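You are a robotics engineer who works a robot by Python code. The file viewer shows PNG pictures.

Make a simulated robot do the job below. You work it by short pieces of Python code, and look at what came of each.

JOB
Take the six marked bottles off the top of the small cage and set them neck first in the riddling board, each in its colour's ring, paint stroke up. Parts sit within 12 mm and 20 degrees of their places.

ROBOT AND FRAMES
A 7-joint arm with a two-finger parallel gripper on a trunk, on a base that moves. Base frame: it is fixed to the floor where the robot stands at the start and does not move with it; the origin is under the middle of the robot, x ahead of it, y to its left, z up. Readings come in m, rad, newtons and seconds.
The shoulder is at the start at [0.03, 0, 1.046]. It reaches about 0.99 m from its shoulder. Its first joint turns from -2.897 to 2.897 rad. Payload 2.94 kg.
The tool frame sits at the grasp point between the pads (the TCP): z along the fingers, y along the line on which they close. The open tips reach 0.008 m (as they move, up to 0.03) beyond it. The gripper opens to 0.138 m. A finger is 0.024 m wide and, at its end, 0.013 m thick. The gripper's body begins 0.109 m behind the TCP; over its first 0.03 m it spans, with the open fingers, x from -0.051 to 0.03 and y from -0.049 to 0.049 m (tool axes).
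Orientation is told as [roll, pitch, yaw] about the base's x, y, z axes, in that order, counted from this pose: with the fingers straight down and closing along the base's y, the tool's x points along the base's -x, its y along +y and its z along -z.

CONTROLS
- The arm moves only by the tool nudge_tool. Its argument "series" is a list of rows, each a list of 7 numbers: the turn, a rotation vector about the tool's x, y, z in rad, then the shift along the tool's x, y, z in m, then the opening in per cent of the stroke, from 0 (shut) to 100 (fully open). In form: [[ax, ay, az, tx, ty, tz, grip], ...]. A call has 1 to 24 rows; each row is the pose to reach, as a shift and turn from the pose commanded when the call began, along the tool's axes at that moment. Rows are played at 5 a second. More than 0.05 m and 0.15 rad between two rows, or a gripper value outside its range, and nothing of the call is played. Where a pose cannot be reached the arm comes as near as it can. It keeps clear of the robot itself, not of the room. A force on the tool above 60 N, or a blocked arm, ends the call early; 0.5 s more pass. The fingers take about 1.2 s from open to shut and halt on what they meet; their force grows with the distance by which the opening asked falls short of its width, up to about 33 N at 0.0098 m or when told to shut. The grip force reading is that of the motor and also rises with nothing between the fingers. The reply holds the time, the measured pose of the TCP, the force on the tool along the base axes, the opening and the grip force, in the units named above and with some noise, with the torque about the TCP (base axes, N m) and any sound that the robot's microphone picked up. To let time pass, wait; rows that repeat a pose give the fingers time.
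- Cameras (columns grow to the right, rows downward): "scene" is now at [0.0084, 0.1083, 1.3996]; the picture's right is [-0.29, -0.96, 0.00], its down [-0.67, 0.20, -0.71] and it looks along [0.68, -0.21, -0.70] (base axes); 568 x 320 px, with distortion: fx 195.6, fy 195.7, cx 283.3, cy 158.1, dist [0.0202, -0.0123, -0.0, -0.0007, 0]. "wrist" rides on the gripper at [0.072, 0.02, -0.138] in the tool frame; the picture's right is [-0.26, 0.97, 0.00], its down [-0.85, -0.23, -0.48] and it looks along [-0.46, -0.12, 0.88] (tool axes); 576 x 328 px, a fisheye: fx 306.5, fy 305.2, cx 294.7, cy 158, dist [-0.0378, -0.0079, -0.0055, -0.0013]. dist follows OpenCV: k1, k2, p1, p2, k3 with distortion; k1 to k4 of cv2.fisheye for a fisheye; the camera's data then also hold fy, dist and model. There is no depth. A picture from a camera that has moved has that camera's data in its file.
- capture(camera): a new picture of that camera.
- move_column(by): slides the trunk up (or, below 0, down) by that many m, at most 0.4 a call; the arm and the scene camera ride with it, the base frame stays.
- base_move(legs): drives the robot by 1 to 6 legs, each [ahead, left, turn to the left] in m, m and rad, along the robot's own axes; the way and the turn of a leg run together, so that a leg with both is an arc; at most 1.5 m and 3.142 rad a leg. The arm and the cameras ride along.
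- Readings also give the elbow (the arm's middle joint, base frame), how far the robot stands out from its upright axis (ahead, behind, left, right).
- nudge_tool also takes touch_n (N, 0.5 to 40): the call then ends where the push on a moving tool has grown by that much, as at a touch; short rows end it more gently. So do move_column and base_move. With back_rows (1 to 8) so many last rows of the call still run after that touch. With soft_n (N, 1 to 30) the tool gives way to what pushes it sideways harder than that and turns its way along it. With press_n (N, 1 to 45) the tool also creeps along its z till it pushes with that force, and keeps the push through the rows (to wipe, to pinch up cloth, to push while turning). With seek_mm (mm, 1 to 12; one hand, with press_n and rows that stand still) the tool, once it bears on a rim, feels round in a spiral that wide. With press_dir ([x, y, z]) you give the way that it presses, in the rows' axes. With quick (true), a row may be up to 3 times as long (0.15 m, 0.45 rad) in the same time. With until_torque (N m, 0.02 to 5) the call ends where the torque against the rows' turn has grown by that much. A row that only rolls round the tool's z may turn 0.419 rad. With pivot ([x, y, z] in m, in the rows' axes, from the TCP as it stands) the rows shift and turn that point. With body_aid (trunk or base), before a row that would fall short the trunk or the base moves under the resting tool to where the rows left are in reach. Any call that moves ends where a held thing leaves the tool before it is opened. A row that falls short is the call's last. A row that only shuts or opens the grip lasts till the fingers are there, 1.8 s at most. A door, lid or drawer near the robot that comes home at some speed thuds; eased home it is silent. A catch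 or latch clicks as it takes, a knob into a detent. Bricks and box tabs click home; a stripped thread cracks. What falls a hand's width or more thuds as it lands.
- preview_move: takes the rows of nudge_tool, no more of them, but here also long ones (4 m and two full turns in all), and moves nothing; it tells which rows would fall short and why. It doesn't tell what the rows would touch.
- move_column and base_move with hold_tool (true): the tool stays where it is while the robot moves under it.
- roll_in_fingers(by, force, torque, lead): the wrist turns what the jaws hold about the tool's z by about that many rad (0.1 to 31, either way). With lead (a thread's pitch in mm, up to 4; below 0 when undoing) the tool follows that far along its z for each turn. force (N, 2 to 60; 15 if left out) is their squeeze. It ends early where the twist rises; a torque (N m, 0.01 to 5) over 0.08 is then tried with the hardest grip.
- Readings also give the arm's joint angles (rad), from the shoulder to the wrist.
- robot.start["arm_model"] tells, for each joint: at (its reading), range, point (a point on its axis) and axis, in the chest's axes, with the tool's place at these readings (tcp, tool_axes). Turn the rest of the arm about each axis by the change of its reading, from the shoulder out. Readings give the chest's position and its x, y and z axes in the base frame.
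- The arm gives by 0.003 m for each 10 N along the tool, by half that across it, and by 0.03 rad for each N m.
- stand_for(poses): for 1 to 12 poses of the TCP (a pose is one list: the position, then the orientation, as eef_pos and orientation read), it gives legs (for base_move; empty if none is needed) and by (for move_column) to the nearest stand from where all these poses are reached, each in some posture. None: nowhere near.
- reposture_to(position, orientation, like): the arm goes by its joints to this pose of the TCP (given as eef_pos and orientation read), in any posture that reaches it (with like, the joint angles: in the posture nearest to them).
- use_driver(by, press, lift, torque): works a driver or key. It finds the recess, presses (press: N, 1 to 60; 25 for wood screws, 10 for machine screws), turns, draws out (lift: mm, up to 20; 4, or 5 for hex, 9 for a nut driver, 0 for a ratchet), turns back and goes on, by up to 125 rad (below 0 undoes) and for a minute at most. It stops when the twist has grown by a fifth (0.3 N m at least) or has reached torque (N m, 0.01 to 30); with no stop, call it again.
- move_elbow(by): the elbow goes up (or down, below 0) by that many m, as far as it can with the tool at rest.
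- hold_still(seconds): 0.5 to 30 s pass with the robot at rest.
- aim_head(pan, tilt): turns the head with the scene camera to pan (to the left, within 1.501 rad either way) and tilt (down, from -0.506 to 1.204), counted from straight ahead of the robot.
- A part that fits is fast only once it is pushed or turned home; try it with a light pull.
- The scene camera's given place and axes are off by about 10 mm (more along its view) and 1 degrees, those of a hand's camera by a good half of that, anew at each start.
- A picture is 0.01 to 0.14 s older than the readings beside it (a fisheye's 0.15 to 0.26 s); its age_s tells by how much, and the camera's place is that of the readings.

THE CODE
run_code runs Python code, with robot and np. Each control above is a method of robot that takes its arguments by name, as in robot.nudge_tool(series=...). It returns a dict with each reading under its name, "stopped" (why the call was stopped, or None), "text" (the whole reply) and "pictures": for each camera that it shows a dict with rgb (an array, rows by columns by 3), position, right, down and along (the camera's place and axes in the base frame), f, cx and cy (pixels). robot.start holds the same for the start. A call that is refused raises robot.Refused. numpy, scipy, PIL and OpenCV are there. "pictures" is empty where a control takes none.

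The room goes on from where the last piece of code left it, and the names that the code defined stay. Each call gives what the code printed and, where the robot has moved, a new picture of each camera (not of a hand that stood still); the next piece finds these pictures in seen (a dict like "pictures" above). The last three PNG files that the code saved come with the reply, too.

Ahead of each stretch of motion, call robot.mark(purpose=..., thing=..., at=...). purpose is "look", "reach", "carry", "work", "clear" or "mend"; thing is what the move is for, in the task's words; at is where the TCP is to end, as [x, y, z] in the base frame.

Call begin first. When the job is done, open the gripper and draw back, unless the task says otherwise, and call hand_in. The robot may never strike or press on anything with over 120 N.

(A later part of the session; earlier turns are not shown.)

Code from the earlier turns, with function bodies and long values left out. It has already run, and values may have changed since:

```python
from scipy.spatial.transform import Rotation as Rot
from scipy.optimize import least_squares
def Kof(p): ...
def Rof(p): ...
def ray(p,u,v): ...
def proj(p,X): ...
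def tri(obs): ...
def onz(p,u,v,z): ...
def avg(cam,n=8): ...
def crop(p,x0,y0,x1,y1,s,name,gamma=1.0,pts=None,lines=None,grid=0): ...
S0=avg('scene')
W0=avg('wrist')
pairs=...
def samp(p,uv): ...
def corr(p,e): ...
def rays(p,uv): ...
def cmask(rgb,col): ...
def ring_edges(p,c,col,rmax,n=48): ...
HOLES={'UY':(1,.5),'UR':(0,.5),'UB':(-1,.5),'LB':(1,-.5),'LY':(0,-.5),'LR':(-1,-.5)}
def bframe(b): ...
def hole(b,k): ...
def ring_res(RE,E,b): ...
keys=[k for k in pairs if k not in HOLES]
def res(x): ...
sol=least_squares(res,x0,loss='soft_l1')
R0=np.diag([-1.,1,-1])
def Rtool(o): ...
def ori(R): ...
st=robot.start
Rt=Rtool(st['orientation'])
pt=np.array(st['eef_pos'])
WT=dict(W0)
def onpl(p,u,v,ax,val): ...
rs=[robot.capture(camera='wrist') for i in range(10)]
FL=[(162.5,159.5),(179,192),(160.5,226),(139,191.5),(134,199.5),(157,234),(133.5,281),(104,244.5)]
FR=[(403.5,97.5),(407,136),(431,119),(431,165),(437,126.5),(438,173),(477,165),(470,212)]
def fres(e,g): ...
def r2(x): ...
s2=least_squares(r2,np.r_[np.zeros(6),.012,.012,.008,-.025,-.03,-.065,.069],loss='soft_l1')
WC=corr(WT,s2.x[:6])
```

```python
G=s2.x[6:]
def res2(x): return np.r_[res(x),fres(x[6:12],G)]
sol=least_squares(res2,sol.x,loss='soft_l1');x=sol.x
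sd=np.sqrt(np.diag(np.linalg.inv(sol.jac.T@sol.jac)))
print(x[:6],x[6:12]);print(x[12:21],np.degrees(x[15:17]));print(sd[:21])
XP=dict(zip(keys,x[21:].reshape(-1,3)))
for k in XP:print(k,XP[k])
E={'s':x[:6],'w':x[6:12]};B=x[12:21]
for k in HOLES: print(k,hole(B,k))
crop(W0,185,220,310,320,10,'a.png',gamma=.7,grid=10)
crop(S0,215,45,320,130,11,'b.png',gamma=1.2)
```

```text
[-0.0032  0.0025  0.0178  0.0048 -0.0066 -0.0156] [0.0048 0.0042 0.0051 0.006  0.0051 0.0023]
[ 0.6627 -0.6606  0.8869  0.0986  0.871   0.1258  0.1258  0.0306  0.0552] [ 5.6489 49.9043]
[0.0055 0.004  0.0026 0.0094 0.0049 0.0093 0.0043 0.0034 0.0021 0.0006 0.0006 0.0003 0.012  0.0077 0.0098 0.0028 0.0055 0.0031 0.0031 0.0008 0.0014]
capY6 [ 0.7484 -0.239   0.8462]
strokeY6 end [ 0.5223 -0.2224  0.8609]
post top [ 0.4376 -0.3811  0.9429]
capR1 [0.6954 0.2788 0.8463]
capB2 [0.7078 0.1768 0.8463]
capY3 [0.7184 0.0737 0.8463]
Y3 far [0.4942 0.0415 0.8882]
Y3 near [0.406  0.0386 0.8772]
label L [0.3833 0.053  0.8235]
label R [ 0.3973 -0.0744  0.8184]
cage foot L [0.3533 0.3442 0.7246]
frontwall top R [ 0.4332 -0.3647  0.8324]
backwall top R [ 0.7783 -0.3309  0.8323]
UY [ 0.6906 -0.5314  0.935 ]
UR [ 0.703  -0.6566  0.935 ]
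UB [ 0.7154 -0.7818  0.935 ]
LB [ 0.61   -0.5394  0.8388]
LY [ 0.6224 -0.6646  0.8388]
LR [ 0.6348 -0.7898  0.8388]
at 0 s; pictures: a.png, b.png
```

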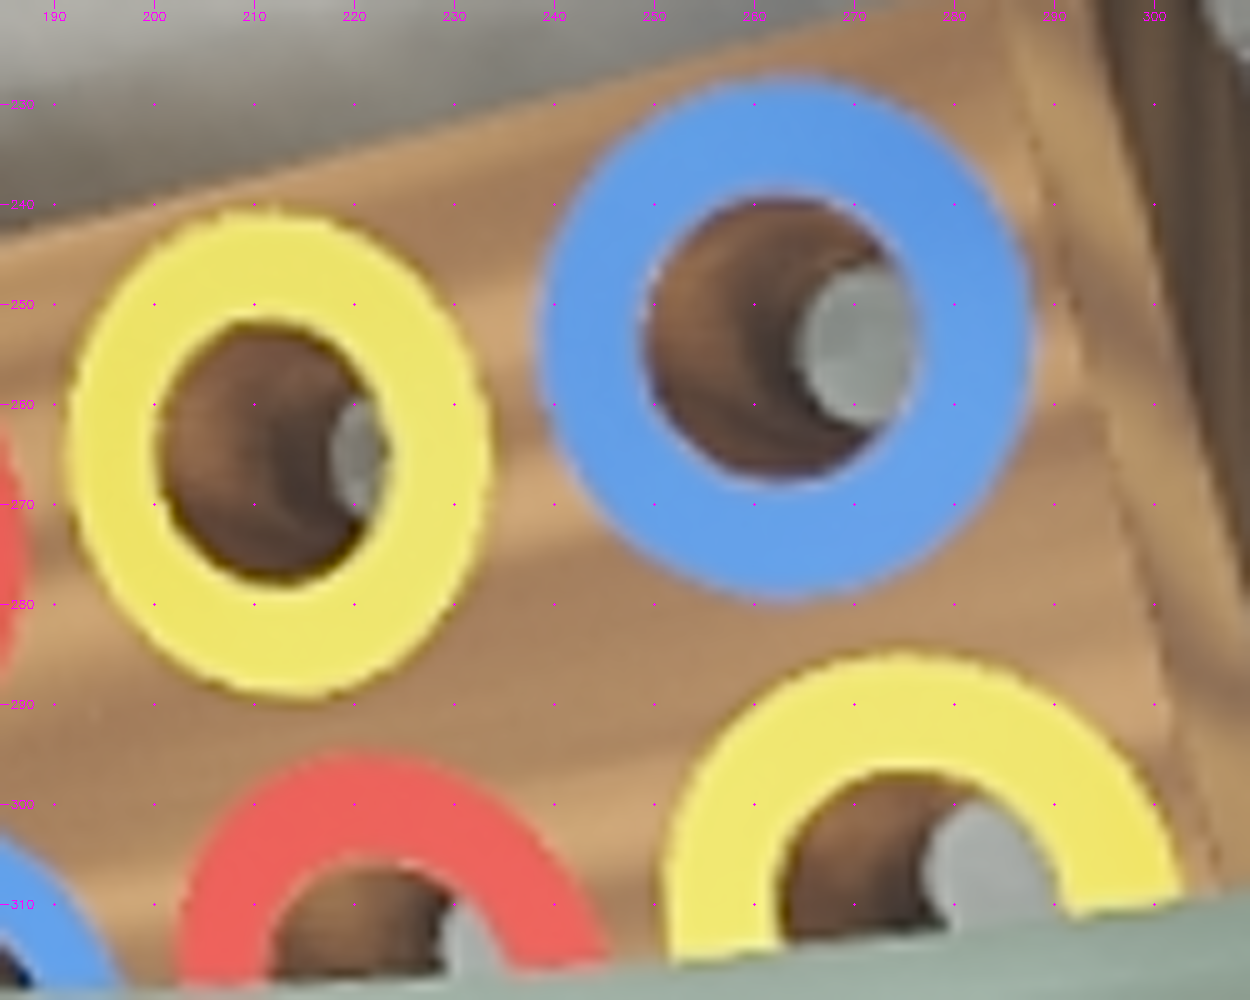

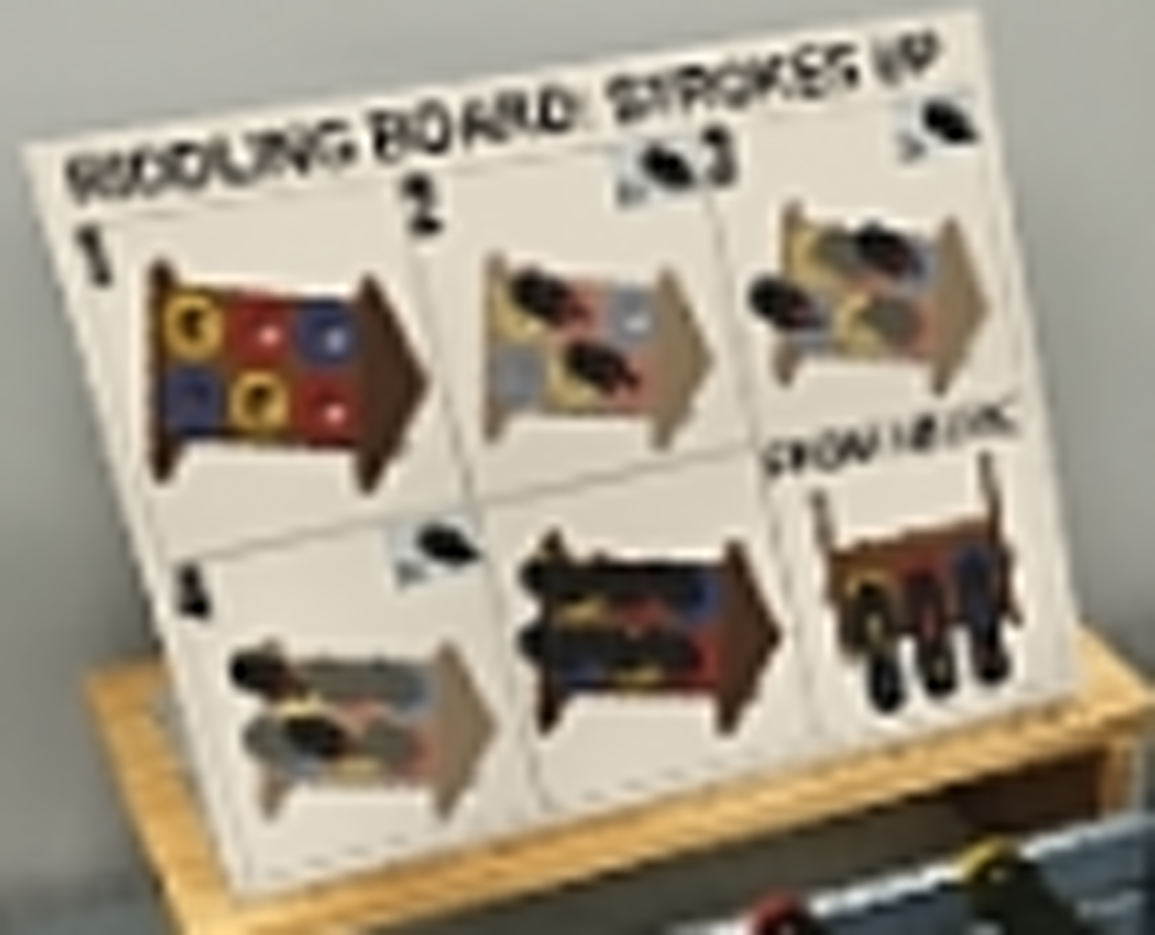

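```python
Sc=corr(S0,E['s']);Wc=corr(W0,E['w'])
BO={'LB':[(264.7,254),(266,249),(269,246.7),(272,246.2),(266,259),(269,261.8),(272,262.3)],'LY':[(217.7,265),(219,261),(219,270),(220.5,271.3)],'UY':[(276.7,307),(278,302.5),(281,300),(278.5,312)],'UR':[(228.8,314),(230.5,309.5)]}
def r3(z):
    l,up,nin=bframe(B);o=[]
    for k,uv in BO.items():
        h=hole(B,k)+nin*z[0]+up*z[1];d=rays(Wc,uv);t=((h-Wc['position'])@nin)/(d@nin);X=Wc['position']+d*t[:,None]
        o.append(np.linalg.norm(X-h,axis=1)-z[2])
    return np.concatenate(o)
s3=least_squares(r3,[.07,0,.02]);print(s3.x,s3.fun)
crop(S0,180,140,280,230,12,'a.png',gamma=.45,grid=10)
crop(W0,345,130,445,280,8,'b.png',gamma=.45,grid=10)
```

```text
[0.061  0.0002 0.0189] [-0.0008  0.0006  0.0005  0.     -0.0004  0.0001 -0.0005 -0.0002 -0.0005  0.0004 -0.0004  0.0008  0.0003 -0.0003  0.0013 -0.0006 -0.0003]
at 0 s; pictures: a.png, b.png
```

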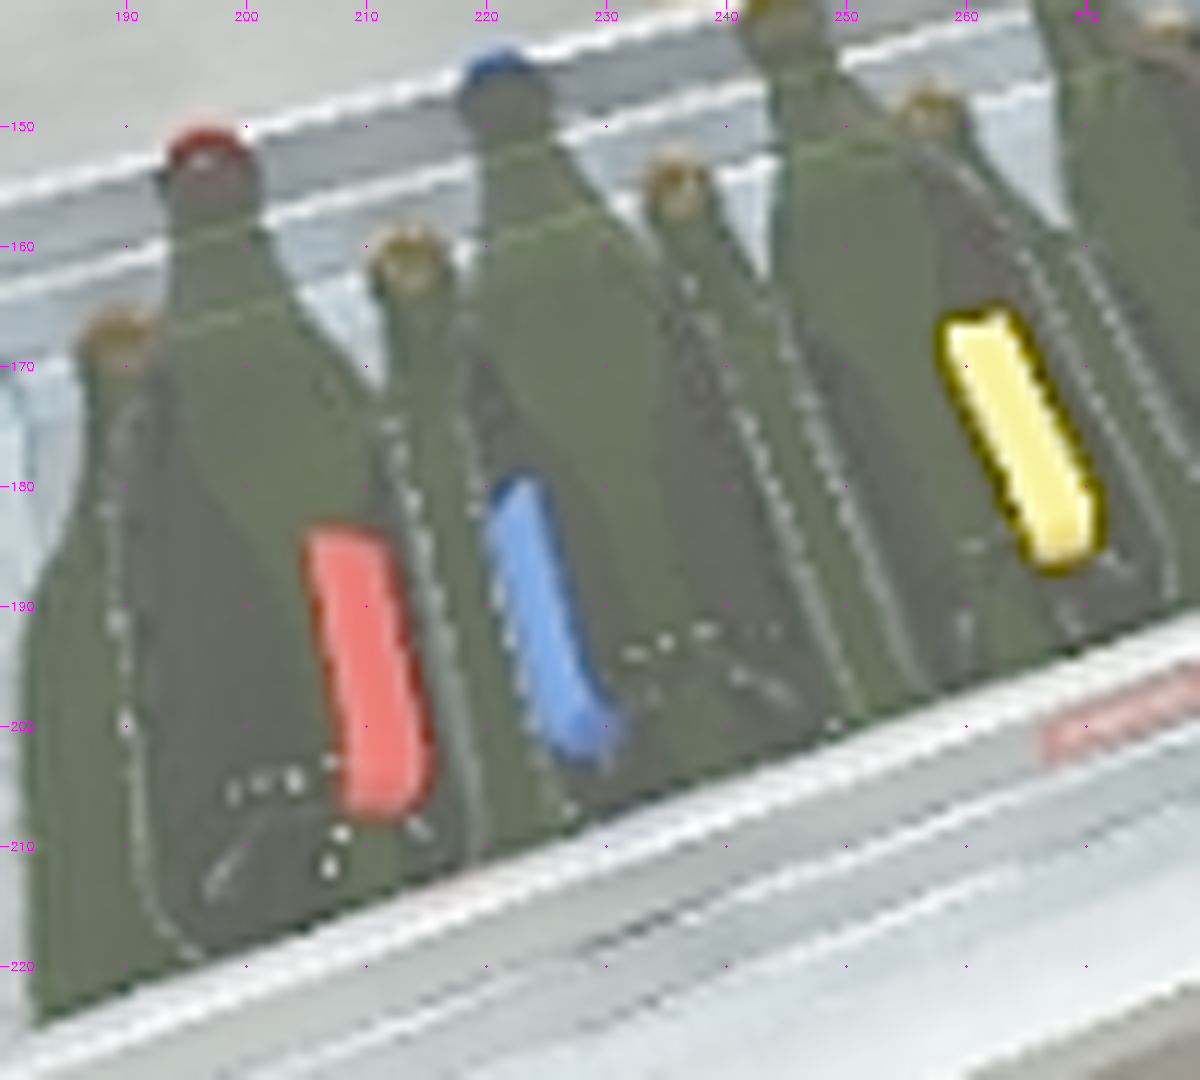

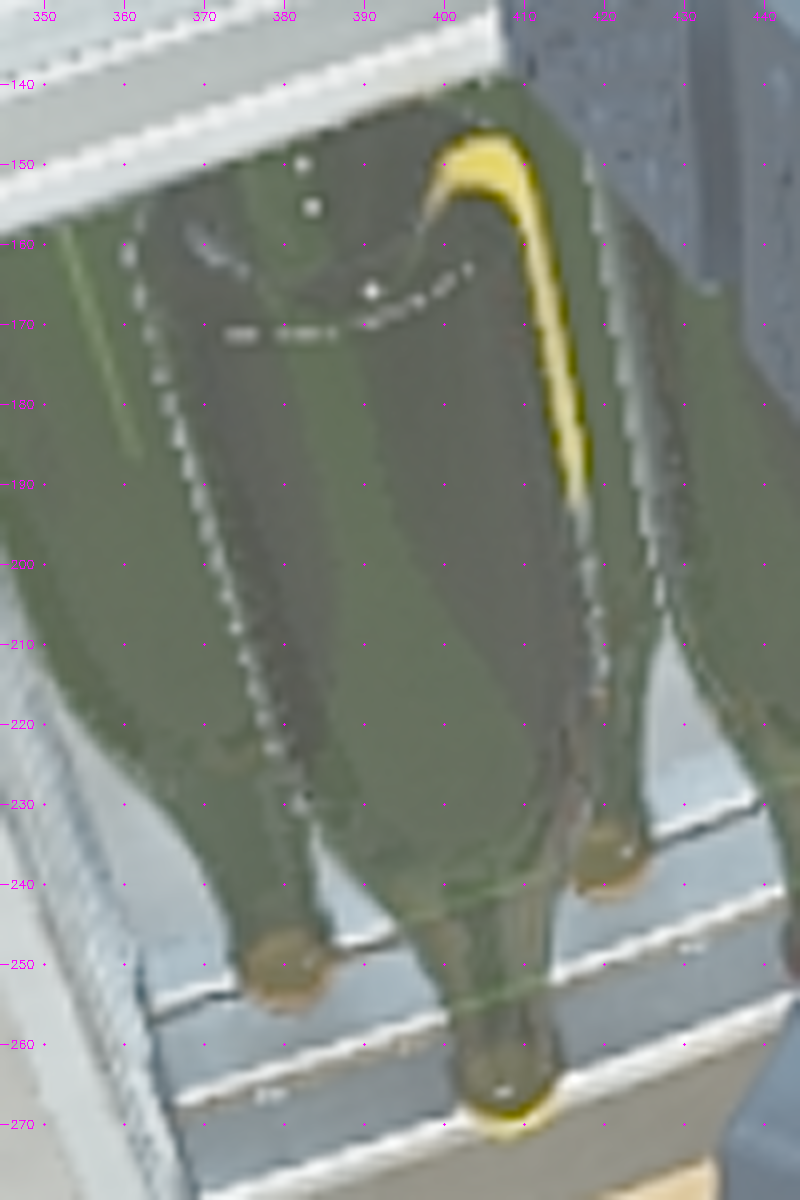

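```python
SIL=[(S0,'s',0,[(188.7,182),(189,191),(190,200),(191,210),(215,185),(217.5,197),(219,206)]),
(S0,'s',1,[(219.2,182),(222,193),(224,201),(241.5,175),(245,184),(251,198)]),
(S0,'s',2,[(247.5,178),(250,185),(255,195),(270,171),(276,183)]),
(W0,'w',5,[(360.5,161),(367,184),(373,205),(418,200)]),(W0,'w',4,[(418.5,152),(423,180)]),
(W0,'w',2,[(508.5,120),(508,140),(545,115),(543,150)]),(W0,'w',1,[(572,100),(570,140)])]
CAP={0:'capR1',1:'capB2',2:'capY3',5:'capY6'}
def cframe(c): return np.array([np.cos(c[3]),np.sin(c[3]),0]),np.array([-np.sin(c[3]),np.cos(c[3]),0])
def axdist(q,uv,o,a):
    d=rays(q,uv);n=np.cross(d,a);n/=np.linalg.norm(n,axis=1)[:,None];w=o-q['position']
    b=d@a; s=(b*(d@w)-w@a)/(1-b*b); t=d@w+s*b
    return n@w,s,t
def r4(c):
    f,l=cframe(c);o=[]
    for p,cam,i,uv in SIL:
        D,s,t=axdist(corr(p,E[cam]),uv,c[:3]-l*i*c[4],f);o.append((np.abs(D)-c[5])/t*p['f'])
    for i,k in CAP.items():
        X=c[:3]-l*i*c[4];o+=[proj(Sc,X)[0]-pairs[k][0],proj(Wc,X)[0]-pairs[k][1]]
    return np.concatenate(o)
s4=least_squares(r4,[.695,.279,.846,.1,.104,.043],loss='soft_l1');C=s4.x;print(C,np.degrees(C[3]),s4.fun.round(1))
f,l=cframe(C)
print(np.array(axdist(Wc,[(373,205),(378,220),(383,232),(388,239),(395,246),(400,255),(401,263),(419.5,212),(418,230),(414.5,241),(413,252),(414,263)],C[:3]-l*5*C[4],f)[:2]).T)
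def oncyl(q,u,v,o,a,r):
    d=ray(q,u,v);w=q['position']-o;dp=d-(d@a)*a;wp=w-(w@a)*a
    A=dp@dp;b=dp@wp;c=wp@wp-r*r;disc=b*b-A*c
    t=(-b-np.sqrt(max(disc,0)))/A;X=w+d*t
    lf=np.cross([0,0,1.],a);lf/=np.linalg.norm(lf);up=np.cross(a,lf)
    return round(float(X@a),4),round(float(np.degrees(np.arctan2(-X@lf,X@up))),1)
for i,pts in{0:[(205,184),(211.5,184.5),(208,203),(215.5,203)],1:[(220.5,181),(224.5,179.5),(224.5,199),(229.5,198)],2:[(258.3,167),(263.3,166),(264.5,183),(270.5,181)],3:[(293.5,162),(300,174)],4:[(302.5,153.5),(307,152.3),(312.5,168),(318,166)],5:[(320.5,153.5),(323,150.5),(331,167),(336,164)]}.items():
    print(i,[oncyl(Sc,*q,C[:3]-l*i*C[4],f,C[5]) for q in pts])
print([oncyl(Wc,*q,C[:3]-l*2*C[4],f,C[5]) for q in[(531,151),(539,150),(532,114),(540,113)]])
print([oncyl(Wc,*q,C[:3]-l*5*C[4],f,C[5]) for q in[(415,192),(409,158)]])
for k in XP: print(k,np.array([f,l,[0,0,1]])@(XP[k]-C[:3]))
```

```text
[0.6984 0.2807 0.8451 0.095  0.1044 0.0428] 5.441163324918963 [-0.6 -0.1 -0.2 -0.2  0.5  0.4 -0.   0.  -0.1 -0.1 -0.5 -0.3  0.6  0.9  1.1  0.1 -0.3 -0.3 -0.3  0.1  0.1 -0.3  0.2  0.3 -0.6  0.4  0.4 -0.2 -0.1
  0.  -0.4 -0.  -0.2  0.6  0.  -0.  -0.5 -0.5  0.1 -0.1 -1.  -1.   0.4  0.8  0.5  0.8]
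[[-0.043  -0.2102]
 [-0.0414 -0.1699]
 [-0.0379 -0.1336]
 [-0.0314 -0.1089]
 [-0.0203 -0.0809]
 [-0.0136 -0.0466]
 [-0.0149 -0.0172]
 [ 0.0417 -0.1644]
 [ 0.0336 -0.1146]
 [ 0.0229 -0.0823]
 [ 0.0161 -0.0466]
 [ 0.0147 -0.0059]]
0 [(-0.2245, 25.8), (-0.2211, 58.4), (-0.3057, 24.5), (-0.3021, 59.8)]
1 [(-0.2185, -57.5), (-0.2303, -29.5), (-0.2975, -62.1), (-0.313, -29.5)]
2 [(-0.2261, -0.4), (-0.2246, 26.6), (-0.3048, -4.8), (-0.3016, 26.4)]
3 [(-0.2448, 42.8), (-0.3122, 32.5)]
4 [(-0.22, -34.6), (-0.2271, -11.6), (-0.3033, -36.5), (-0.3087, -8.6)]
5 [(-0.221, -85.5), (-0.226, -58.5), (-0.3019, -89.3), (-0.3148, -52.1)]
[(-0.2257, 24.8), (-0.2221, -5.2), (-0.3058, 24.1), (-0.3034, -4.2)]
[(-0.23, -52.7), (-0.3015, -53.9)]
capY6 [ 0.0005 -0.5221  0.0012]
strokeY6 end [-0.223  -0.4841  0.0158]
post top [-0.3223 -0.6341  0.0978]
capR1 [-0.0032 -0.0016  0.0012]
capB2 [-0.0004 -0.1044  0.0012]
capY3 [ 0.0004 -0.208   0.0012]
Y3 far [-0.2259 -0.2188  0.0431]
Y3 near [-0.314  -0.2133  0.0321]
label L [-0.3353 -0.1968 -0.0216]
label R [-0.3333 -0.3249 -0.0267]
cage foot L [-0.3374  0.096  -0.1205]
frontwall top R [-0.3252 -0.6174 -0.0127]
backwall top R [ 0.0216 -0.6164 -0.0128]
at 0 s; pictures: none, as the robot has not moved
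```

```python
AM=robot.start['arm_model'];Q0=np.array(AM['at']);RNG=np.array(AM['range']);APT=np.array(AM['point']);AAX=np.array(AM['axis']);AAX/=np.linalg.norm(AAX,axis=1)[:,None]
def rv(a):
    th=np.linalg.norm(a)
    if th<1e-12: return np.eye(3)
    k=np.asarray(a)/th;K=np.array([[0,-k[2],k[1]],[k[2],0,-k[0]],[-k[1],k[0],0]]);return np.eye(3)+np.sin(th)*K+(1-np.cos(th))*K@K
def fk(q,ch=(0,0,1.045,0)):
    R=rv([0,0,ch[3]]);t=np.array(ch[:3],float);P=[];A=[]
    for i in range(7):
        P.append(R@APT[i]+t);A.append(R@AAX[i]);Ri=rv(AAX[i]*(q[i]-Q0[i]));t=t+R@(APT[i]-Ri@APT[i]);R=R@Ri
    return R@np.array(AM['tcp'])+t,R@np.array(AM['tool_axes']).T,np.array(P),np.array(A)
def ik(p,R,ch,q=None,it=60):
    q=(Q0 if q is None else np.array(q)).copy()
    for _ in range(it):
        t,Rq,P,A=fk(q,ch);e=np.r_[p-t,.3*Rot.from_matrix(R@Rq.T).as_rotvec()]
        if np.linalg.norm(e)<1e-4 and _>10:break
        J=np.r_[np.cross(A,t-P).T,.3*A.T];Ji=J.T@np.linalg.inv(J@J.T+1e-4*np.eye(6))
        g=np.zeros(7);g[2]=-.2*q[2]
        dq=Ji@e+(np.eye(7)-Ji@J)@g;m=np.abs(dq).max()
        q=np.clip(q+dq*min(1,.3/m),RNG[:,0],RNG[:,1])
    return q,np.linalg.norm(e)
def gpose(cap,a,psi,phi,s=.19,dz=.008):
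    # cap: centre of the cap, a: base->neck axis, psi: roll (+ = hand to the right), phi: angle between fingers and axis
    lf=np.cross([0,0,1.],a);lf/=np.linalg.norm(lf);up=np.cross(a,lf);Rr=rv(a*np.radians(psi));lf=Rr@lf;up=Rr@up
    ph=np.radians(phi);z=a*np.cos(ph)-up*np.sin(ph);R=np.array([np.cross(lf,z),lf,z]).T
    return cap-a*s-z*dz,R
ROLL=[42,-45,10,55,-22,-70]
seq=[(0,'LR',0),(1,'LB',-8),(2,'LY',0),(5,'UY',0),(3,'UB',0),(4,'UR',-10)]
lb,upb,nin=bframe(B)
for phi in(65,):
  for ch in[(.05,-.33,1.12,0),(.06,-.5,1.12,0),(.06,-.5,1.2,0),(.07,-.6,1.2,0)]:
    print(phi,ch)
    for i,k,ps in seq:
        cap=C[:3]-l*i*C[4];o=[]
        for cp,a,psi in[(cap,f,ps),(cap+[0,0,.17],f,ps),(hole(B,k)-nin*.03,nin,ps-ROLL[i]),(hole(B,k)+nin*.105,nin,ps-ROLL[i])]:
            q,e=ik(*gpose(cp,a,psi,phi),ch);o.append('q4 %.2f q5 %.2f q6 %.2f q7 %.2f e%.3f'%(q[3],q[4],q[5],q[6],e))
        print(i,k,' | '.join(o))
```

```text
65 (0.05, -0.33, 1.12, 0)
0 LR q4 1.20 q5 1.80 q6 1.41 q7 0.39 e0.250 | q4 1.09 q5 2.16 q6 1.87 q7 0.48 e0.237 | q4 1.74 q5 -0.92 q6 0.67 q7 -0.47 e0.000 | q4 1.42 q5 -0.88 q6 0.74 q7 -0.39 e0.000
1 LB q4 1.41 q5 1.61 q6 1.35 q7 0.18 e0.187 | q4 1.32 q5 1.74 q6 1.78 q7 0.15 e0.168 | q4 1.49 q5 0.25 q6 1.52 q7 -0.54 e0.000 | q4 1.14 q5 0.28 q6 1.51 q7 -0.43 e0.000
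2 LY q4 1.78 q5 -1.06 q6 0.51 q7 1.63 e0.000 | q4 1.72 q5 1.68 q6 1.65 q7 -0.17 e0.099 | q4 1.58 q5 -0.34 q6 1.12 q7 -0.62 e0.000 | q4 1.24 q5 -0.34 q6 1.16 q7 -0.52 e0.000
5 UY q4 2.25 q5 -0.04 q6 -0.07 q7 0.12 e0.000 | q4 2.16 q5 -0.20 q6 0.43 q7 0.25 e0.000 | q4 1.12 q5 0.70 q6 1.91 q7 -0.20 e0.000 | q4 0.60 q5 0.76 q6 1.92 q7 -0.02 e0.000
3 UB q4 2.02 q5 -1.28 q6 0.35 q7 1.74 e0.000 | q4 1.93 q5 -0.57 q6 0.62 q7 1.01 e0.000 | q4 1.61 q5 -1.04 q6 0.77 q7 -0.48 e0.000 | q4 1.28 q5 -1.02 q6 0.84 q7 -0.42 e0.000
4 UR q4 2.12 q5 -1.42 q6 0.44 q7 1.71 e0.000 | q4 2.04 q5 -0.69 q6 0.66 q7 0.94 e0.000 | q4 0.66 q5 -0.05 q6 1.88 q7 -0.61 e0.000 | q4 0.03 q5 -0.02 q6 2.01 q7 -0.52 e0.031
65 (0.06, -0.5, 1.12, 0)
0 LR q4 0.03 q5 1.65 q6 1.31 q7 1.13 e0.187 | q4 0.03 q5 1.59 q6 1.51 q7 1.04 e0.104 | q4 2.07 q5 -1.01 q6 0.82 q7 -0.08 e0.000 | q4 1.74 q5 -0.99 q6 0.84 q7 -0.00 e0.000
1 LB q4 0.91 q5 2.46 q6 1.82 q7 0.76 e0.407 | q4 0.03 q5 2.03 q6 1.63 q7 0.95 e0.050 | q4 1.91 q5 0.38 q6 1.27 q7 -0.39 e0.000 | q4 1.59 q5 0.38 q6 1.20 q7 -0.30 e0.000
2 LY q4 1.31 q5 1.76 q6 1.36 q7 0.28 e0.221 | q4 1.21 q5 1.99 q6 1.81 q7 0.33 e0.205 | q4 1.90 q5 -0.32 q6 1.08 q7 -0.29 e0.000 | q4 1.58 q5 -0.34 q6 1.07 q7 -0.20 e0.000
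5 UY q4 2.07 q5 -1.19 q6 0.20 q7 1.64 e0.000 | q4 1.98 q5 -0.54 q6 0.58 q7 0.91 e0.000 | q4 1.70 q5 0.80 q6 1.59 q7 -0.24 e0.000 | q4 1.36 q5 0.83 q6 1.50 q7 -0.17 e0.000
3 UB q4 1.62 q5 1.74 q6 1.28 q7 0.00 e0.153 | q4 1.53 q5 1.75 q6 1.69 q7 0.02 e0.132 | q4 1.89 q5 -1.09 q6 0.99 q7 -0.18 e0.000 | q4 1.56 q5 -1.09 q6 1.00 q7 -0.11 e0.000
4 UR q4 1.77 q5 1.60 q6 1.21 q7 -0.18 e0.121 | q4 1.69 q5 1.54 q6 1.62 q7 -0.23 e0.097 | q4 1.30 q5 0.01 q6 1.60 q7 -0.36 e0.000 | q4 0.89 q5 0.01 q6 1.63 q7 -0.28 e0.000
65 (0.06, -0.5, 1.2, 0)
0 LR q4 0.33 q5 1.80 q6 1.25 q7 1.01 e0.233 | q4 0.33 q5 1.64 q6 1.42 q7 0.93 e0.103 | q4 2.10 q5 -1.19 q6 0.71 q7 0.18 e0.000 | q4 1.71 q5 -1.07 q6 0.73 q7 0.14 e0.000
1 LB q4 0.87 q5 1.90 q6 1.46 q7 0.64 e0.385 | q4 0.33 q5 2.22 q6 1.63 q7 0.87 e0.084 | q4 1.95 q5 0.39 q6 1.09 q7 -0.45 e0.000 | q4 1.57 q5 0.37 q6 1.08 q7 -0.35 e0.000
2 LY q4 1.31 q5 1.75 q6 1.20 q7 0.29 e0.252 | q4 1.28 q5 1.83 q6 1.58 q7 0.29 e0.204 | q4 1.96 q5 -0.38 q6 0.90 q7 -0.20 e0.000 | q4 1.58 q5 -0.38 q6 0.93 q7 -0.15 e0.000
5 UY q4 2.03 q5 -0.32 q6 -0.08 q7 0.92 e0.000 | q4 2.05 q5 -0.83 q6 0.42 q7 1.21 e0.000 | q4 1.73 q5 0.79 q6 1.46 q7 -0.36 e0.000 | q4 1.34 q5 0.81 q6 1.41 q7 -0.26 e0.000
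3 UB q4 1.53 q5 -1.10 q6 0.55 q7 1.72 e0.000 | q4 1.59 q5 1.72 q6 1.48 q7 0.01 e0.134 | q4 1.95 q5 -1.22 q6 0.90 q7 0.05 e0.000 | q4 1.57 q5 -1.17 q6 0.92 q7 0.05 e0.000
4 UR q4 1.71 q5 -1.22 q6 0.61 q7 1.73 e0.000 | q4 1.75 q5 1.55 q6 1.41 q7 -0.21 e0.102 | q4 1.43 q5 0.00 q6 1.41 q7 -0.36 e0.000 | q4 0.98 q5 -0.00 q6 1.47 q7 -0.29 e0.000
65 (0.07, -0.6, 1.2, 0)
0 LR q4 0.08 q5 1.25 q6 1.19 q7 1.22 e0.266 | q4 0.13 q5 1.35 q6 1.35 q7 1.09 e0.174 | q4 2.20 q5 -1.13 q6 0.84 q7 0.36 e0.000 | q4 1.81 q5 -1.07 q6 0.84 q7 0.32 e0.000
1 LB q4 0.13 q5 1.45 q6 1.30 q7 1.10 e0.270 | q4 0.18 q5 2.03 q6 1.45 q7 0.99 e0.209 | q4 2.11 q5 0.50 q6 0.95 q7 -0.36 e0.000 | q4 1.72 q5 0.44 q6 0.92 q7 -0.26 e0.000
2 LY q4 1.00 q5 1.87 q6 1.32 q7 0.56 e0.346 | q4 0.17 q5 2.76 q6 1.52 q7 1.00 e0.076 | q4 2.06 q5 -0.36 q6 0.90 q7 0.02 e0.000 | q4 1.68 q5 -0.39 q6 0.92 q7 0.05 e0.000
5 UY q4 1.83 q5 -1.33 q6 0.30 q7 1.93 e0.000 | q4 1.86 q5 -0.79 q6 0.56 q7 1.31 e0.000 | q4 1.95 q5 0.92 q6 1.29 q7 -0.37 e0.000 | q4 1.58 q5 0.91 q6 1.23 q7 -0.29 e0.000
3 UB q4 1.32 q5 1.75 q6 1.20 q7 0.28 e0.248 | q4 1.29 q5 1.82 q6 1.57 q7 0.28 e0.200 | q4 2.02 q5 -1.15 q6 1.06 q7 0.18 e0.000 | q4 1.64 q5 -1.15 q6 1.06 q7 0.18 e0.000
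4 UR q4 1.49 q5 1.59 q6 1.16 q7 0.11 e0.199 | q4 1.48 q5 1.58 q6 1.52 q7 0.05 e0.149 | q4 1.61 q5 0.05 q6 1.32 q7 -0.21 e0.000 | q4 1.20 q5 0.02 q6 1.34 q7 -0.14 e0.000
at 0 s; pictures: none, as the robot has not moved
```

```python
def ik2(p,R,ch):
    w=p-R[:,2]*.272
    s=least_squares(lambda a:fk([a[0],a[1],0,a[2],0,1,0],ch)[2][5]-w,[ch[3]-np.arctan2(w[1]-ch[1],w[0]-ch[0]-.03),.5,1.2],bounds=([-2.86,-1.46,.035],[2.86,2.05,2.56]))
    q=np.array([s.x[0],s.x[1],0,s.x[2],0,1,0]);_,_,P,A=fk(q,ch);z=R[:,2]
    q[5]=np.arccos(A[4]@z);n=np.cross(A[4],z);n/=np.linalg.norm(n);q[4]=np.arctan2(np.cross(A[5],n)@A[4],A[5]@n)
    _,Rq,P,A=fk(q,ch);q[6]=np.arctan2(np.cross(Rq[:,0],R[:,0])@A[6],Rq[:,0]@R[:,0])
    return q,np.linalg.norm(s.fun)
for phi in(65,72):
  for ch in[(.04,-.25,1.045,0),(.05,-.33,1.045,0),(.06,-.5,1.045,0),(.06,-.5,1.13,0)]:
    print(phi,ch)
    for i,k,ps in seq:
        cap=C[:3]-l*i*C[4];o=[]
        for cp,a,psi in[(cap,f,ps),(cap+[0,0,.17],f,ps),(hole(B,k)-nin*.03,nin,ps-ROLL[i]),(hole(B,k)+nin*.105,nin,ps-ROLL[i])]:
            q,e=ik2(*gpose(cp,a,psi,phi),ch);o.append('%5.2f %5.2f %5.2f %5.2f %5.2f e%.3f'%(q[1],q[3],q[4],q[5],q[6],e))
        print(i,k,' | '.join(o))
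```

```text
65 (0.04, -0.25, 1.045, 0)
0 LR  0.82  1.34 -0.50  0.76  1.24 e0.000 |  0.65  1.13 -0.38  1.11  1.03 e0.000 |  0.60  1.41 -0.73  0.81 -0.83 e0.000 |  0.92  1.11 -0.75  0.88 -0.72 e0.000
1 LB  0.69  1.59 -0.62  0.75  1.24 e0.000 |  0.49  1.40 -0.47  1.08  0.98 e0.000 |  0.78  1.07  0.23  1.84 -0.56 e0.000 |  1.14  0.63  0.30  1.89 -0.42 e0.000
2 LY  0.49  1.96 -0.66  0.41  1.19 e0.000 |  0.24  1.77 -0.35  0.80  0.82 e0.000 |  0.65  1.21 -0.30  1.36 -0.82 e0.000 |  0.98  0.84 -0.29  1.42 -0.72 e0.000
5 UY  0.34  2.23  0.40  0.16 -0.52 e0.000 |  0.03  2.03  0.10  0.65 -0.21 e0.000 |  1.23  0.19  0.95  2.36  0.22 e0.005 |  1.36  0.19  0.91  2.19  0.18 e0.051
3 UB  0.39  2.13 -0.67  0.27  1.02 e0.000 |  0.11  1.94 -0.26  0.70  0.56 e0.000 |  0.58  1.26 -0.83  0.86 -0.87 e0.000 |  0.92  0.92 -0.85  0.94 -0.79 e0.000
4 UR  0.36  2.20 -0.97  0.32  1.10 e0.000 |  0.06  2.01 -0.40  0.72  0.47 e0.000 |  1.08  0.19 -0.06  2.18 -0.73 e0.061 |  1.22  0.19 -0.02  2.05 -0.61 e0.104
65 (0.05, -0.33, 1.045, 0)
0 LR  1.02  0.96 -0.44  0.96  1.20 e0.000 |  0.93  0.63 -0.37  1.34  1.03 e0.000 |  0.45  1.67 -0.81  0.80 -0.65 e0.000 |  0.77  1.40 -0.83  0.85 -0.51 e0.000
1 LB  0.84  1.31 -0.55  0.90  1.22 e0.000 |  0.68  1.09 -0.45  1.23  1.01 e0.000 |  0.59  1.41  0.27  1.68 -0.51 e0.000 |  0.90  1.11  0.33  1.64 -0.41 e0.000
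2 LY  0.59  1.77 -0.61  0.53  1.24 e0.000 |  0.37  1.59 -0.38  0.89  0.95 e0.000 |  0.48  1.48 -0.30  1.29 -0.69 e0.000 |  0.80  1.19 -0.29  1.29 -0.59 e0.000
5 UY  0.33  2.24 -0.23  0.14  0.29 e0.000 |  0.02  2.04 -0.05  0.64  0.11 e0.000 |  0.80  1.01  0.77  2.05 -0.09 e0.000 |  1.19  0.52  0.87  2.03  0.09 e0.000
3 UB  0.46  2.01 -0.68  0.37  1.18 e0.000 |  0.20  1.82 -0.33  0.77  0.77 e0.000 |  0.43  1.50 -0.91  0.88 -0.69 e0.000 |  0.76  1.22 -0.94  0.93 -0.58 e0.000
4 UR  0.41  2.12 -0.90  0.43  1.20 e0.000 |  0.13  1.93 -0.47  0.81  0.69 e0.000 |  1.05  0.19 -0.03  2.21 -0.63 e0.008 |  1.20  0.19  0.00  2.07 -0.52 e0.053
65 (0.06, -0.5, 1.045, 0)
0 LR  1.41  0.19 -0.40  1.35  1.15 e0.098 |  1.21  0.19 -0.39  1.54  1.07 e0.127 |  0.23  2.00 -0.84  0.93 -0.31 e0.000 |  0.59  1.72 -0.87  0.92 -0.17 e0.000
1 LB  1.41  0.19 -0.45  1.44  1.06 e0.037 |  1.19  0.19 -0.45  1.64  0.96 e0.068 |  0.32  1.84  0.40  1.46 -0.34 e0.000 |  0.66  1.57  0.45  1.36 -0.30 e0.000
2 LY  0.92  1.15 -0.47  0.86  1.21 e0.000 |  0.79  0.89 -0.37  1.21  1.03 e0.000 |  0.26  1.81 -0.26  1.26 -0.39 e0.000 |  0.61  1.53 -0.25  1.21 -0.30 e0.000
5 UY  0.43  2.06 -0.67  0.32  1.10 e0.000 |  0.16  1.87 -0.30  0.74  0.67 e0.000 |  0.45  1.61  0.83  1.73 -0.13 e0.000 |  0.77  1.33  0.89  1.63 -0.09 e0.000
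3 UB  0.71  1.56 -0.55  0.64  1.23 e0.000 |  0.51  1.36 -0.38  0.99  1.00 e0.000 |  0.24  1.78 -0.95  1.07 -0.39 e0.000 |  0.59  1.50 -0.97  1.07 -0.29 e0.000
4 UR  0.62  1.74 -0.69  0.68  1.23 e0.000 |  0.39  1.56 -0.49  1.02  0.94 e0.000 |  0.53  1.12  0.05  1.80 -0.38 e0.000 |  0.91  0.71  0.07  1.83 -0.30 e0.000
65 (0.06, -0.5, 1.13, 0)
0 LR  1.51  0.19 -0.41  1.25  1.19 e0.097 |  1.31  0.19 -0.39  1.44  1.11 e0.108 |  0.38  2.08 -1.01  0.79 -0.06 e0.000 |  0.75  1.74 -0.99  0.81  0.01 e0.000
1 LB  1.52  0.19 -0.46  1.34  1.11 e0.036 |  1.30  0.19 -0.44  1.55  1.01 e0.048 |  0.45  1.92  0.42  1.26 -0.43 e0.000 |  0.80  1.59  0.47  1.21 -0.37 e0.000
2 LY  1.05  1.16 -0.53  0.74  1.30 e0.000 |  0.83  1.06 -0.41  1.02  1.12 e0.000 |  0.38  1.91 -0.28  1.05 -0.32 e0.000 |  0.74  1.58 -0.27  1.03 -0.25 e0.000
5 UY  0.63  2.07 -1.32  0.21  1.77 e0.000 |  0.27  1.99 -0.41  0.52  0.81 e0.000 |  0.56  1.70  0.82  1.59 -0.28 e0.000 |  0.90  1.36  0.89  1.53 -0.22 e0.000
3 UB  0.86  1.57 -0.69  0.52  1.40 e0.000 |  0.59  1.49 -0.45  0.81  1.10 e0.000 |  0.35  1.90 -1.07  0.95 -0.17 e0.000 |  0.71  1.57 -1.07  0.97 -0.10 e0.000
4 UR  0.78  1.75 -0.86  0.56  1.44 e0.000 |  0.49  1.68 -0.57  0.84  1.07 e0.000 |  0.56  1.32  0.05  1.57 -0.39 e0.000 |  0.94  0.90  0.07  1.61 -0.32 e0.000
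72 (0.04, -0.25, 1.045, 0)
0 LR  0.86  1.23 -0.31  0.87  1.05 e0.000 |  0.72  0.97 -0.25  1.25  0.92 e0.000 |  0.66  1.36 -0.84  0.93 -0.72 e0.000 |  0.99  1.00 -0.83  1.03 -0.66 e0.000
1 LB  0.73  1.48 -0.43  0.85  1.04 e0.000 |  0.55  1.27 -0.34  1.21  0.87 e0.000 |  0.88  0.92  0.18  1.99 -0.54 e0.000 |  1.38  0.19  0.29  2.19 -0.35 e0.008
2 LY  0.52  1.85 -0.34  0.53  0.85 e0.000 |  0.30  1.65 -0.21  0.94  0.68 e0.000 |  0.72  1.10 -0.38  1.49 -0.78 e0.000 |  1.12  0.61 -0.36  1.61 -0.72 e0.000
5 UY  0.37  2.12  0.12  0.35 -0.24 e0.000 |  0.10  1.91  0.06  0.82 -0.16 e0.000 |  1.26  0.19  0.98  2.44  0.24 e0.026 |  1.39  0.19  0.93  2.28  0.18 e0.076
3 UB  0.42  2.03 -0.28  0.41  0.62 e0.000 |  0.17  1.82 -0.15  0.86  0.45 e0.000 |  0.64  1.21 -0.95  0.97 -0.76 e0.000 |  1.01  0.79 -0.94  1.08 -0.74 e0.000
4 UR  0.40  2.09 -0.57  0.45  0.70 e0.000 |  0.13  1.89 -0.31  0.88  0.38 e0.000 |  1.11  0.19 -0.15  2.25 -0.75 e0.080 |  1.24  0.19 -0.10  2.13 -0.62 e0.126
72 (0.05, -0.33, 1.045, 0)
0 LR  1.08  0.80 -0.29  1.09  1.06 e0.000 |  1.14  0.19 -0.25  1.62  0.91 e0.004 |  0.51  1.62 -0.90  0.94 -0.54 e0.000 |  0.84  1.30 -0.89  1.00 -0.46 e0.000
1 LB  0.89  1.18 -0.39  1.01  1.06 e0.000 |  0.76  0.92 -0.34  1.37  0.91 e0.000 |  0.67  1.30  0.23  1.81 -0.49 e0.000 |  1.02  0.92  0.29  1.82 -0.38 e0.000
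2 LY  0.62  1.67 -0.35  0.63  0.97 e0.000 |  0.43  1.46 -0.24  1.02  0.81 e0.000 |  0.56  1.39 -0.37  1.41 -0.64 e0.000 |  0.90  1.04 -0.34  1.45 -0.56 e0.000
5 UY  0.36  2.13 -0.06  0.34  0.13 e0.000 |  0.09  1.92 -0.03  0.82  0.09 e0.000 |  0.92  0.85  0.79  2.19 -0.04 e0.000 |  1.38  0.19  0.97  2.23  0.24 e0.016
3 UB  0.49  1.91 -0.34  0.49  0.82 e0.000 |  0.26  1.70 -0.20  0.91  0.64 e0.000 |  0.49  1.45 -1.01  1.01 -0.59 e0.000 |  0.84  1.11 -1.00  1.08 -0.54 e0.000
4 UR  0.44  2.01 -0.57  0.54  0.87 e0.000 |  0.19  1.81 -0.35  0.95  0.57 e0.000 |  1.08  0.19 -0.11  2.29 -0.65 e0.028 |  1.22  0.19 -0.06  2.15 -0.53 e0.077
72 (0.06, -0.5, 1.045, 0)
0 LR  1.40  0.19 -0.28  1.40  1.09 e0.114 |  1.20  0.19 -0.27  1.59  1.03 e0.145 |  0.31  1.93 -0.88  1.06 -0.25 e0.000 |  0.67  1.62 -0.87  1.07 -0.16 e0.000
1 LB  1.39  0.19 -0.34  1.51  1.01 e0.056 |  1.18  0.19 -0.34  1.71  0.94 e0.088 |  0.41  1.74  0.37  1.57 -0.32 e0.000 |  0.75  1.43  0.42  1.51 -0.27 e0.000
2 LY  0.97  1.01 -0.30  0.98  1.05 e0.000 |  0.89  0.68 -0.25  1.38  0.93 e0.000 |  0.35  1.72 -0.29  1.39 -0.35 e0.000 |  0.70  1.40 -0.28  1.36 -0.28 e0.000
5 UY  0.46  1.96 -0.31  0.46  0.72 e0.000 |  0.23  1.75 -0.18  0.89  0.55 e0.000 |  0.54  1.52  0.83  1.84 -0.12 e0.000 |  0.88  1.18  0.89  1.77 -0.06 e0.000
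3 UB  0.74  1.45 -0.33  0.75  1.01 e0.000 |  0.57  1.23 -0.25  1.12  0.87 e0.000 |  0.32  1.71 -0.99  1.20 -0.34 e0.000 |  0.68  1.40 -0.99  1.21 -0.27 e0.000
4 UR  0.65  1.63 -0.48  0.78  1.02 e0.000 |  0.46  1.43 -0.37  1.15  0.82 e0.000 |  0.64  0.98  0.01  1.95 -0.37 e0.000 |  1.19  0.19  0.05  2.18 -0.28 e0.002
72 (0.06, -0.5, 1.13, 0)
0 LR  1.50  0.19 -0.28  1.30  1.12 e0.112 |  1.29  0.19 -0.27  1.50  1.06 e0.125 |  0.46  2.00 -0.99  0.93 -0.04 e0.000 |  0.82  1.63 -0.95  0.97 -0.01 e0.000
1 LB  1.50  0.19 -0.34  1.40  1.05 e0.054 |  1.28  0.19 -0.34  1.61  0.97 e0.068 |  0.54  1.82  0.38  1.38 -0.40 e0.000 |  0.89  1.45  0.43  1.37 -0.33 e0.000
2 LY  1.09  1.04 -0.33  0.85  1.10 e0.000 |  0.89  0.91 -0.27  1.15  0.99 e0.000 |  0.46  1.82 -0.31  1.19 -0.28 e0.000 |  0.82  1.45 -0.29  1.20 -0.24 e0.000
5 UY  0.64  1.97 -0.52  0.28  0.94 e0.000 |  0.32  1.88 -0.22  0.67  0.61 e0.000 |  0.65  1.60  0.80  1.71 -0.26 e0.000 |  1.00  1.21  0.88  1.68 -0.17 e0.000
3 UB  0.88  1.47 -0.40  0.60  1.10 e0.000 |  0.63  1.38 -0.28  0.92  0.93 e0.000 |  0.43  1.82 -1.08  1.09 -0.13 e0.000 |  0.80  1.45 -1.06  1.12 -0.11 e0.000
4 UR  0.80  1.65 -0.58  0.64  1.14 e0.000 |  0.53  1.56 -0.41  0.96  0.91 e0.000 |  0.66  1.19  0.01  1.72 -0.37 e0.000 |  1.10  0.63  0.04  1.84 -0.30 e0.000
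at 0 s; pictures: none, as the robot has not moved
```

```python
def seg(a,b,n=20): return np.linspace(a,b,n)
def rect(x0,x1,y0,y1,z): return np.r_[seg([x0,y0,z],[x1,y0,z]),seg([x1,y0,z],[x1,y1,z]),seg([x1,y1,z],[x0,y1,z]),seg([x0,y1,z],[x0,y0,z])]
L=[rect(-.283,.301,-.283,.283,0.2),rect(-.223,.361,-.80,-.24,0.0)]
crop(Wc,0,0,576,328,2,'a.png',lines=L);crop(Sc,0,0,568,320,2,'b.png',lines=L)
print([onz(Sc,*q,.724) for q in[(161.5,268),(300,209),(379,181)]],[onz(Wc,*q,.724) for q in[(105,196),(170,167),(300,121),(570,36)]])
print([onz(Wc,*q,0) for q in[(198,110),(460,20),(157,141)]],onz(Sc,222,295,0))
```

```text
[array([0.3121, 0.424 , 0.724 ]), array([ 0.3728, -0.0739,  0.724 ]), array([ 0.396 , -0.4578,  0.724 ])] [array([ 0.4467, -0.9442,  0.724 ]), array([ 0.4182, -0.7053,  0.724 ]), array([ 0.3943, -0.399 ,  0.724 ]), array([0.3108, 0.3721, 0.724 ])]
[array([ 0.4863, -0.8881,  0.    ]), array([0.3562, 0.387 , 0.    ]), array([ 0.5691, -1.1627,  0.    ])] [0.3656 0.3923 0.    ]
at 0 s; pictures: a.png, b.png
```

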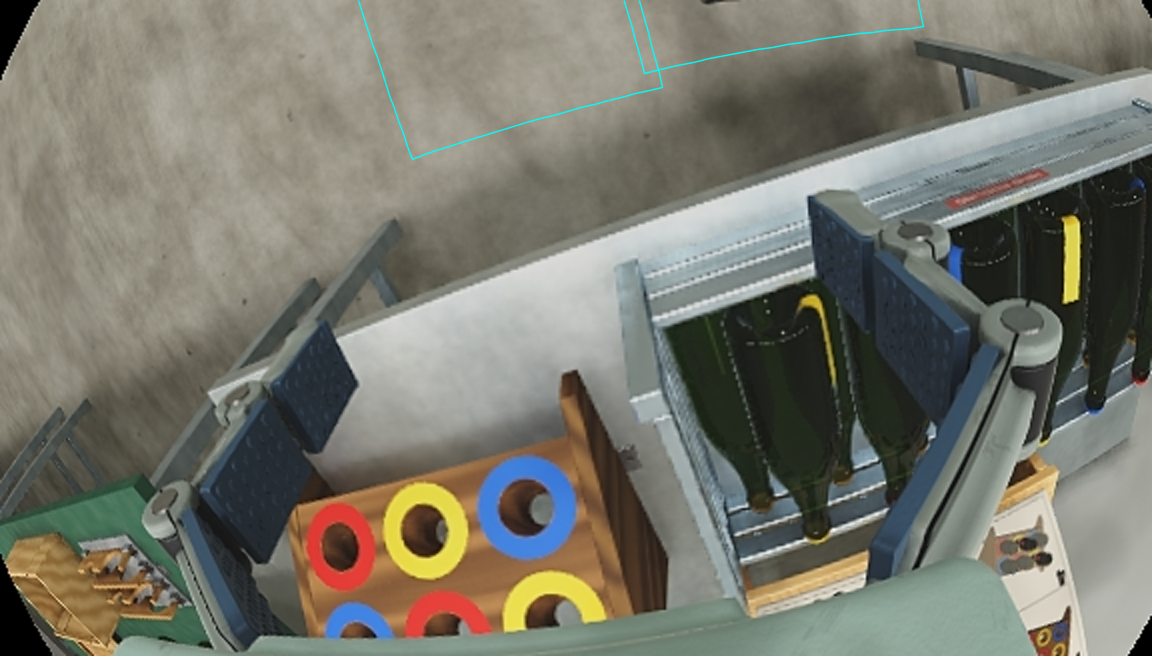

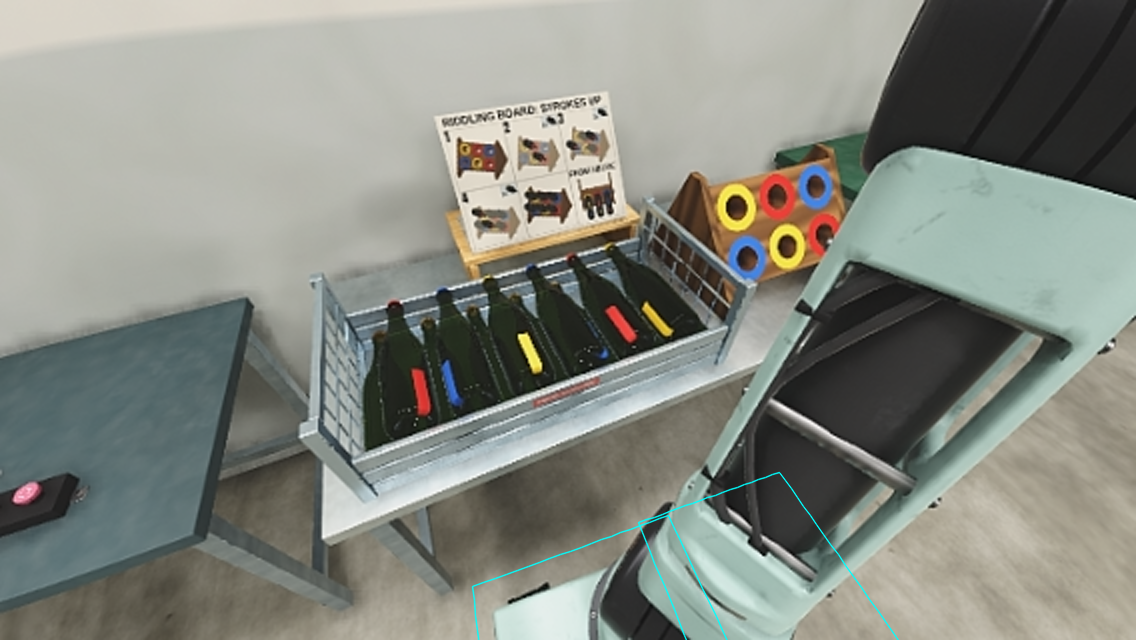

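```python
LAST=robot.start
def upd(r,v=True):
    global LAST
    LAST=r
    if v: print({k:r[k] for k in('stopped','time_s','eef_pos','orientation','ft_force','torque','grip_width','grip_force','joint angles','robot x, y, heading','chest position') if k in r})
    return r
PHI=68
pR1,RR1=gpose(C[:3],f,0,PHI)
robot.mark(purpose='reach',thing='left red bottle',at=pR1.round(3).tolist())
upd(robot.base_move(legs=[[0.035,-0.29,0]]))
S1=avg('scene');W1=avg('wrist');W1['rd']=LAST;W0['rd']=robot.start
print(S1['position'],W1['position'])
def circ(c,n,r,m=33):
    u=np.cross([0,0,1.],n);u/=np.linalg.norm(u);v=np.cross(n,u);t=np.linspace(0,2*np.pi,m)[:,None];return c+r*(np.cos(t)*u+np.sin(t)*v)
def blines(B): return [circ(hole(B,k),bframe(B)[2],r) for k in HOLES for r in B[7:9]]
crop(corr(W1,E['w']),150,130,450,328,4,'a.png',lines=blines(B))
crop(corr(S1,E['s']),80,60,420,320,4,'b.png',lines=blines(B),pts=[C[:3]-l*i*C[4] for i in range(6)])
```

```text
{'stopped': None, 'time_s': 3.2, 'eef_pos': [0.2841, -0.6657, 1.1437], 'orientation': [0.001, -0.001, -0.001], 'ft_force': [0.2, -0.5, 0.7], 'torque': [0.0, 0.02, -0.01], 'grip_width': 0.1381, 'grip_force': 0.0, 'joint angles': [1.021, 0.147, -0.028, 1.466, 0.003, 1.529, -1.049], 'robot x, y, heading': [0.0316, -0.2903, 0.004], 'chest position': [0.0357, -0.2874, 1.0451]}
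[ 0.0431 -0.1795  1.3995] [ 0.2109 -0.6471  1.2824]
at 3 s; pictures: scene, wrist, a.png, b.png
```

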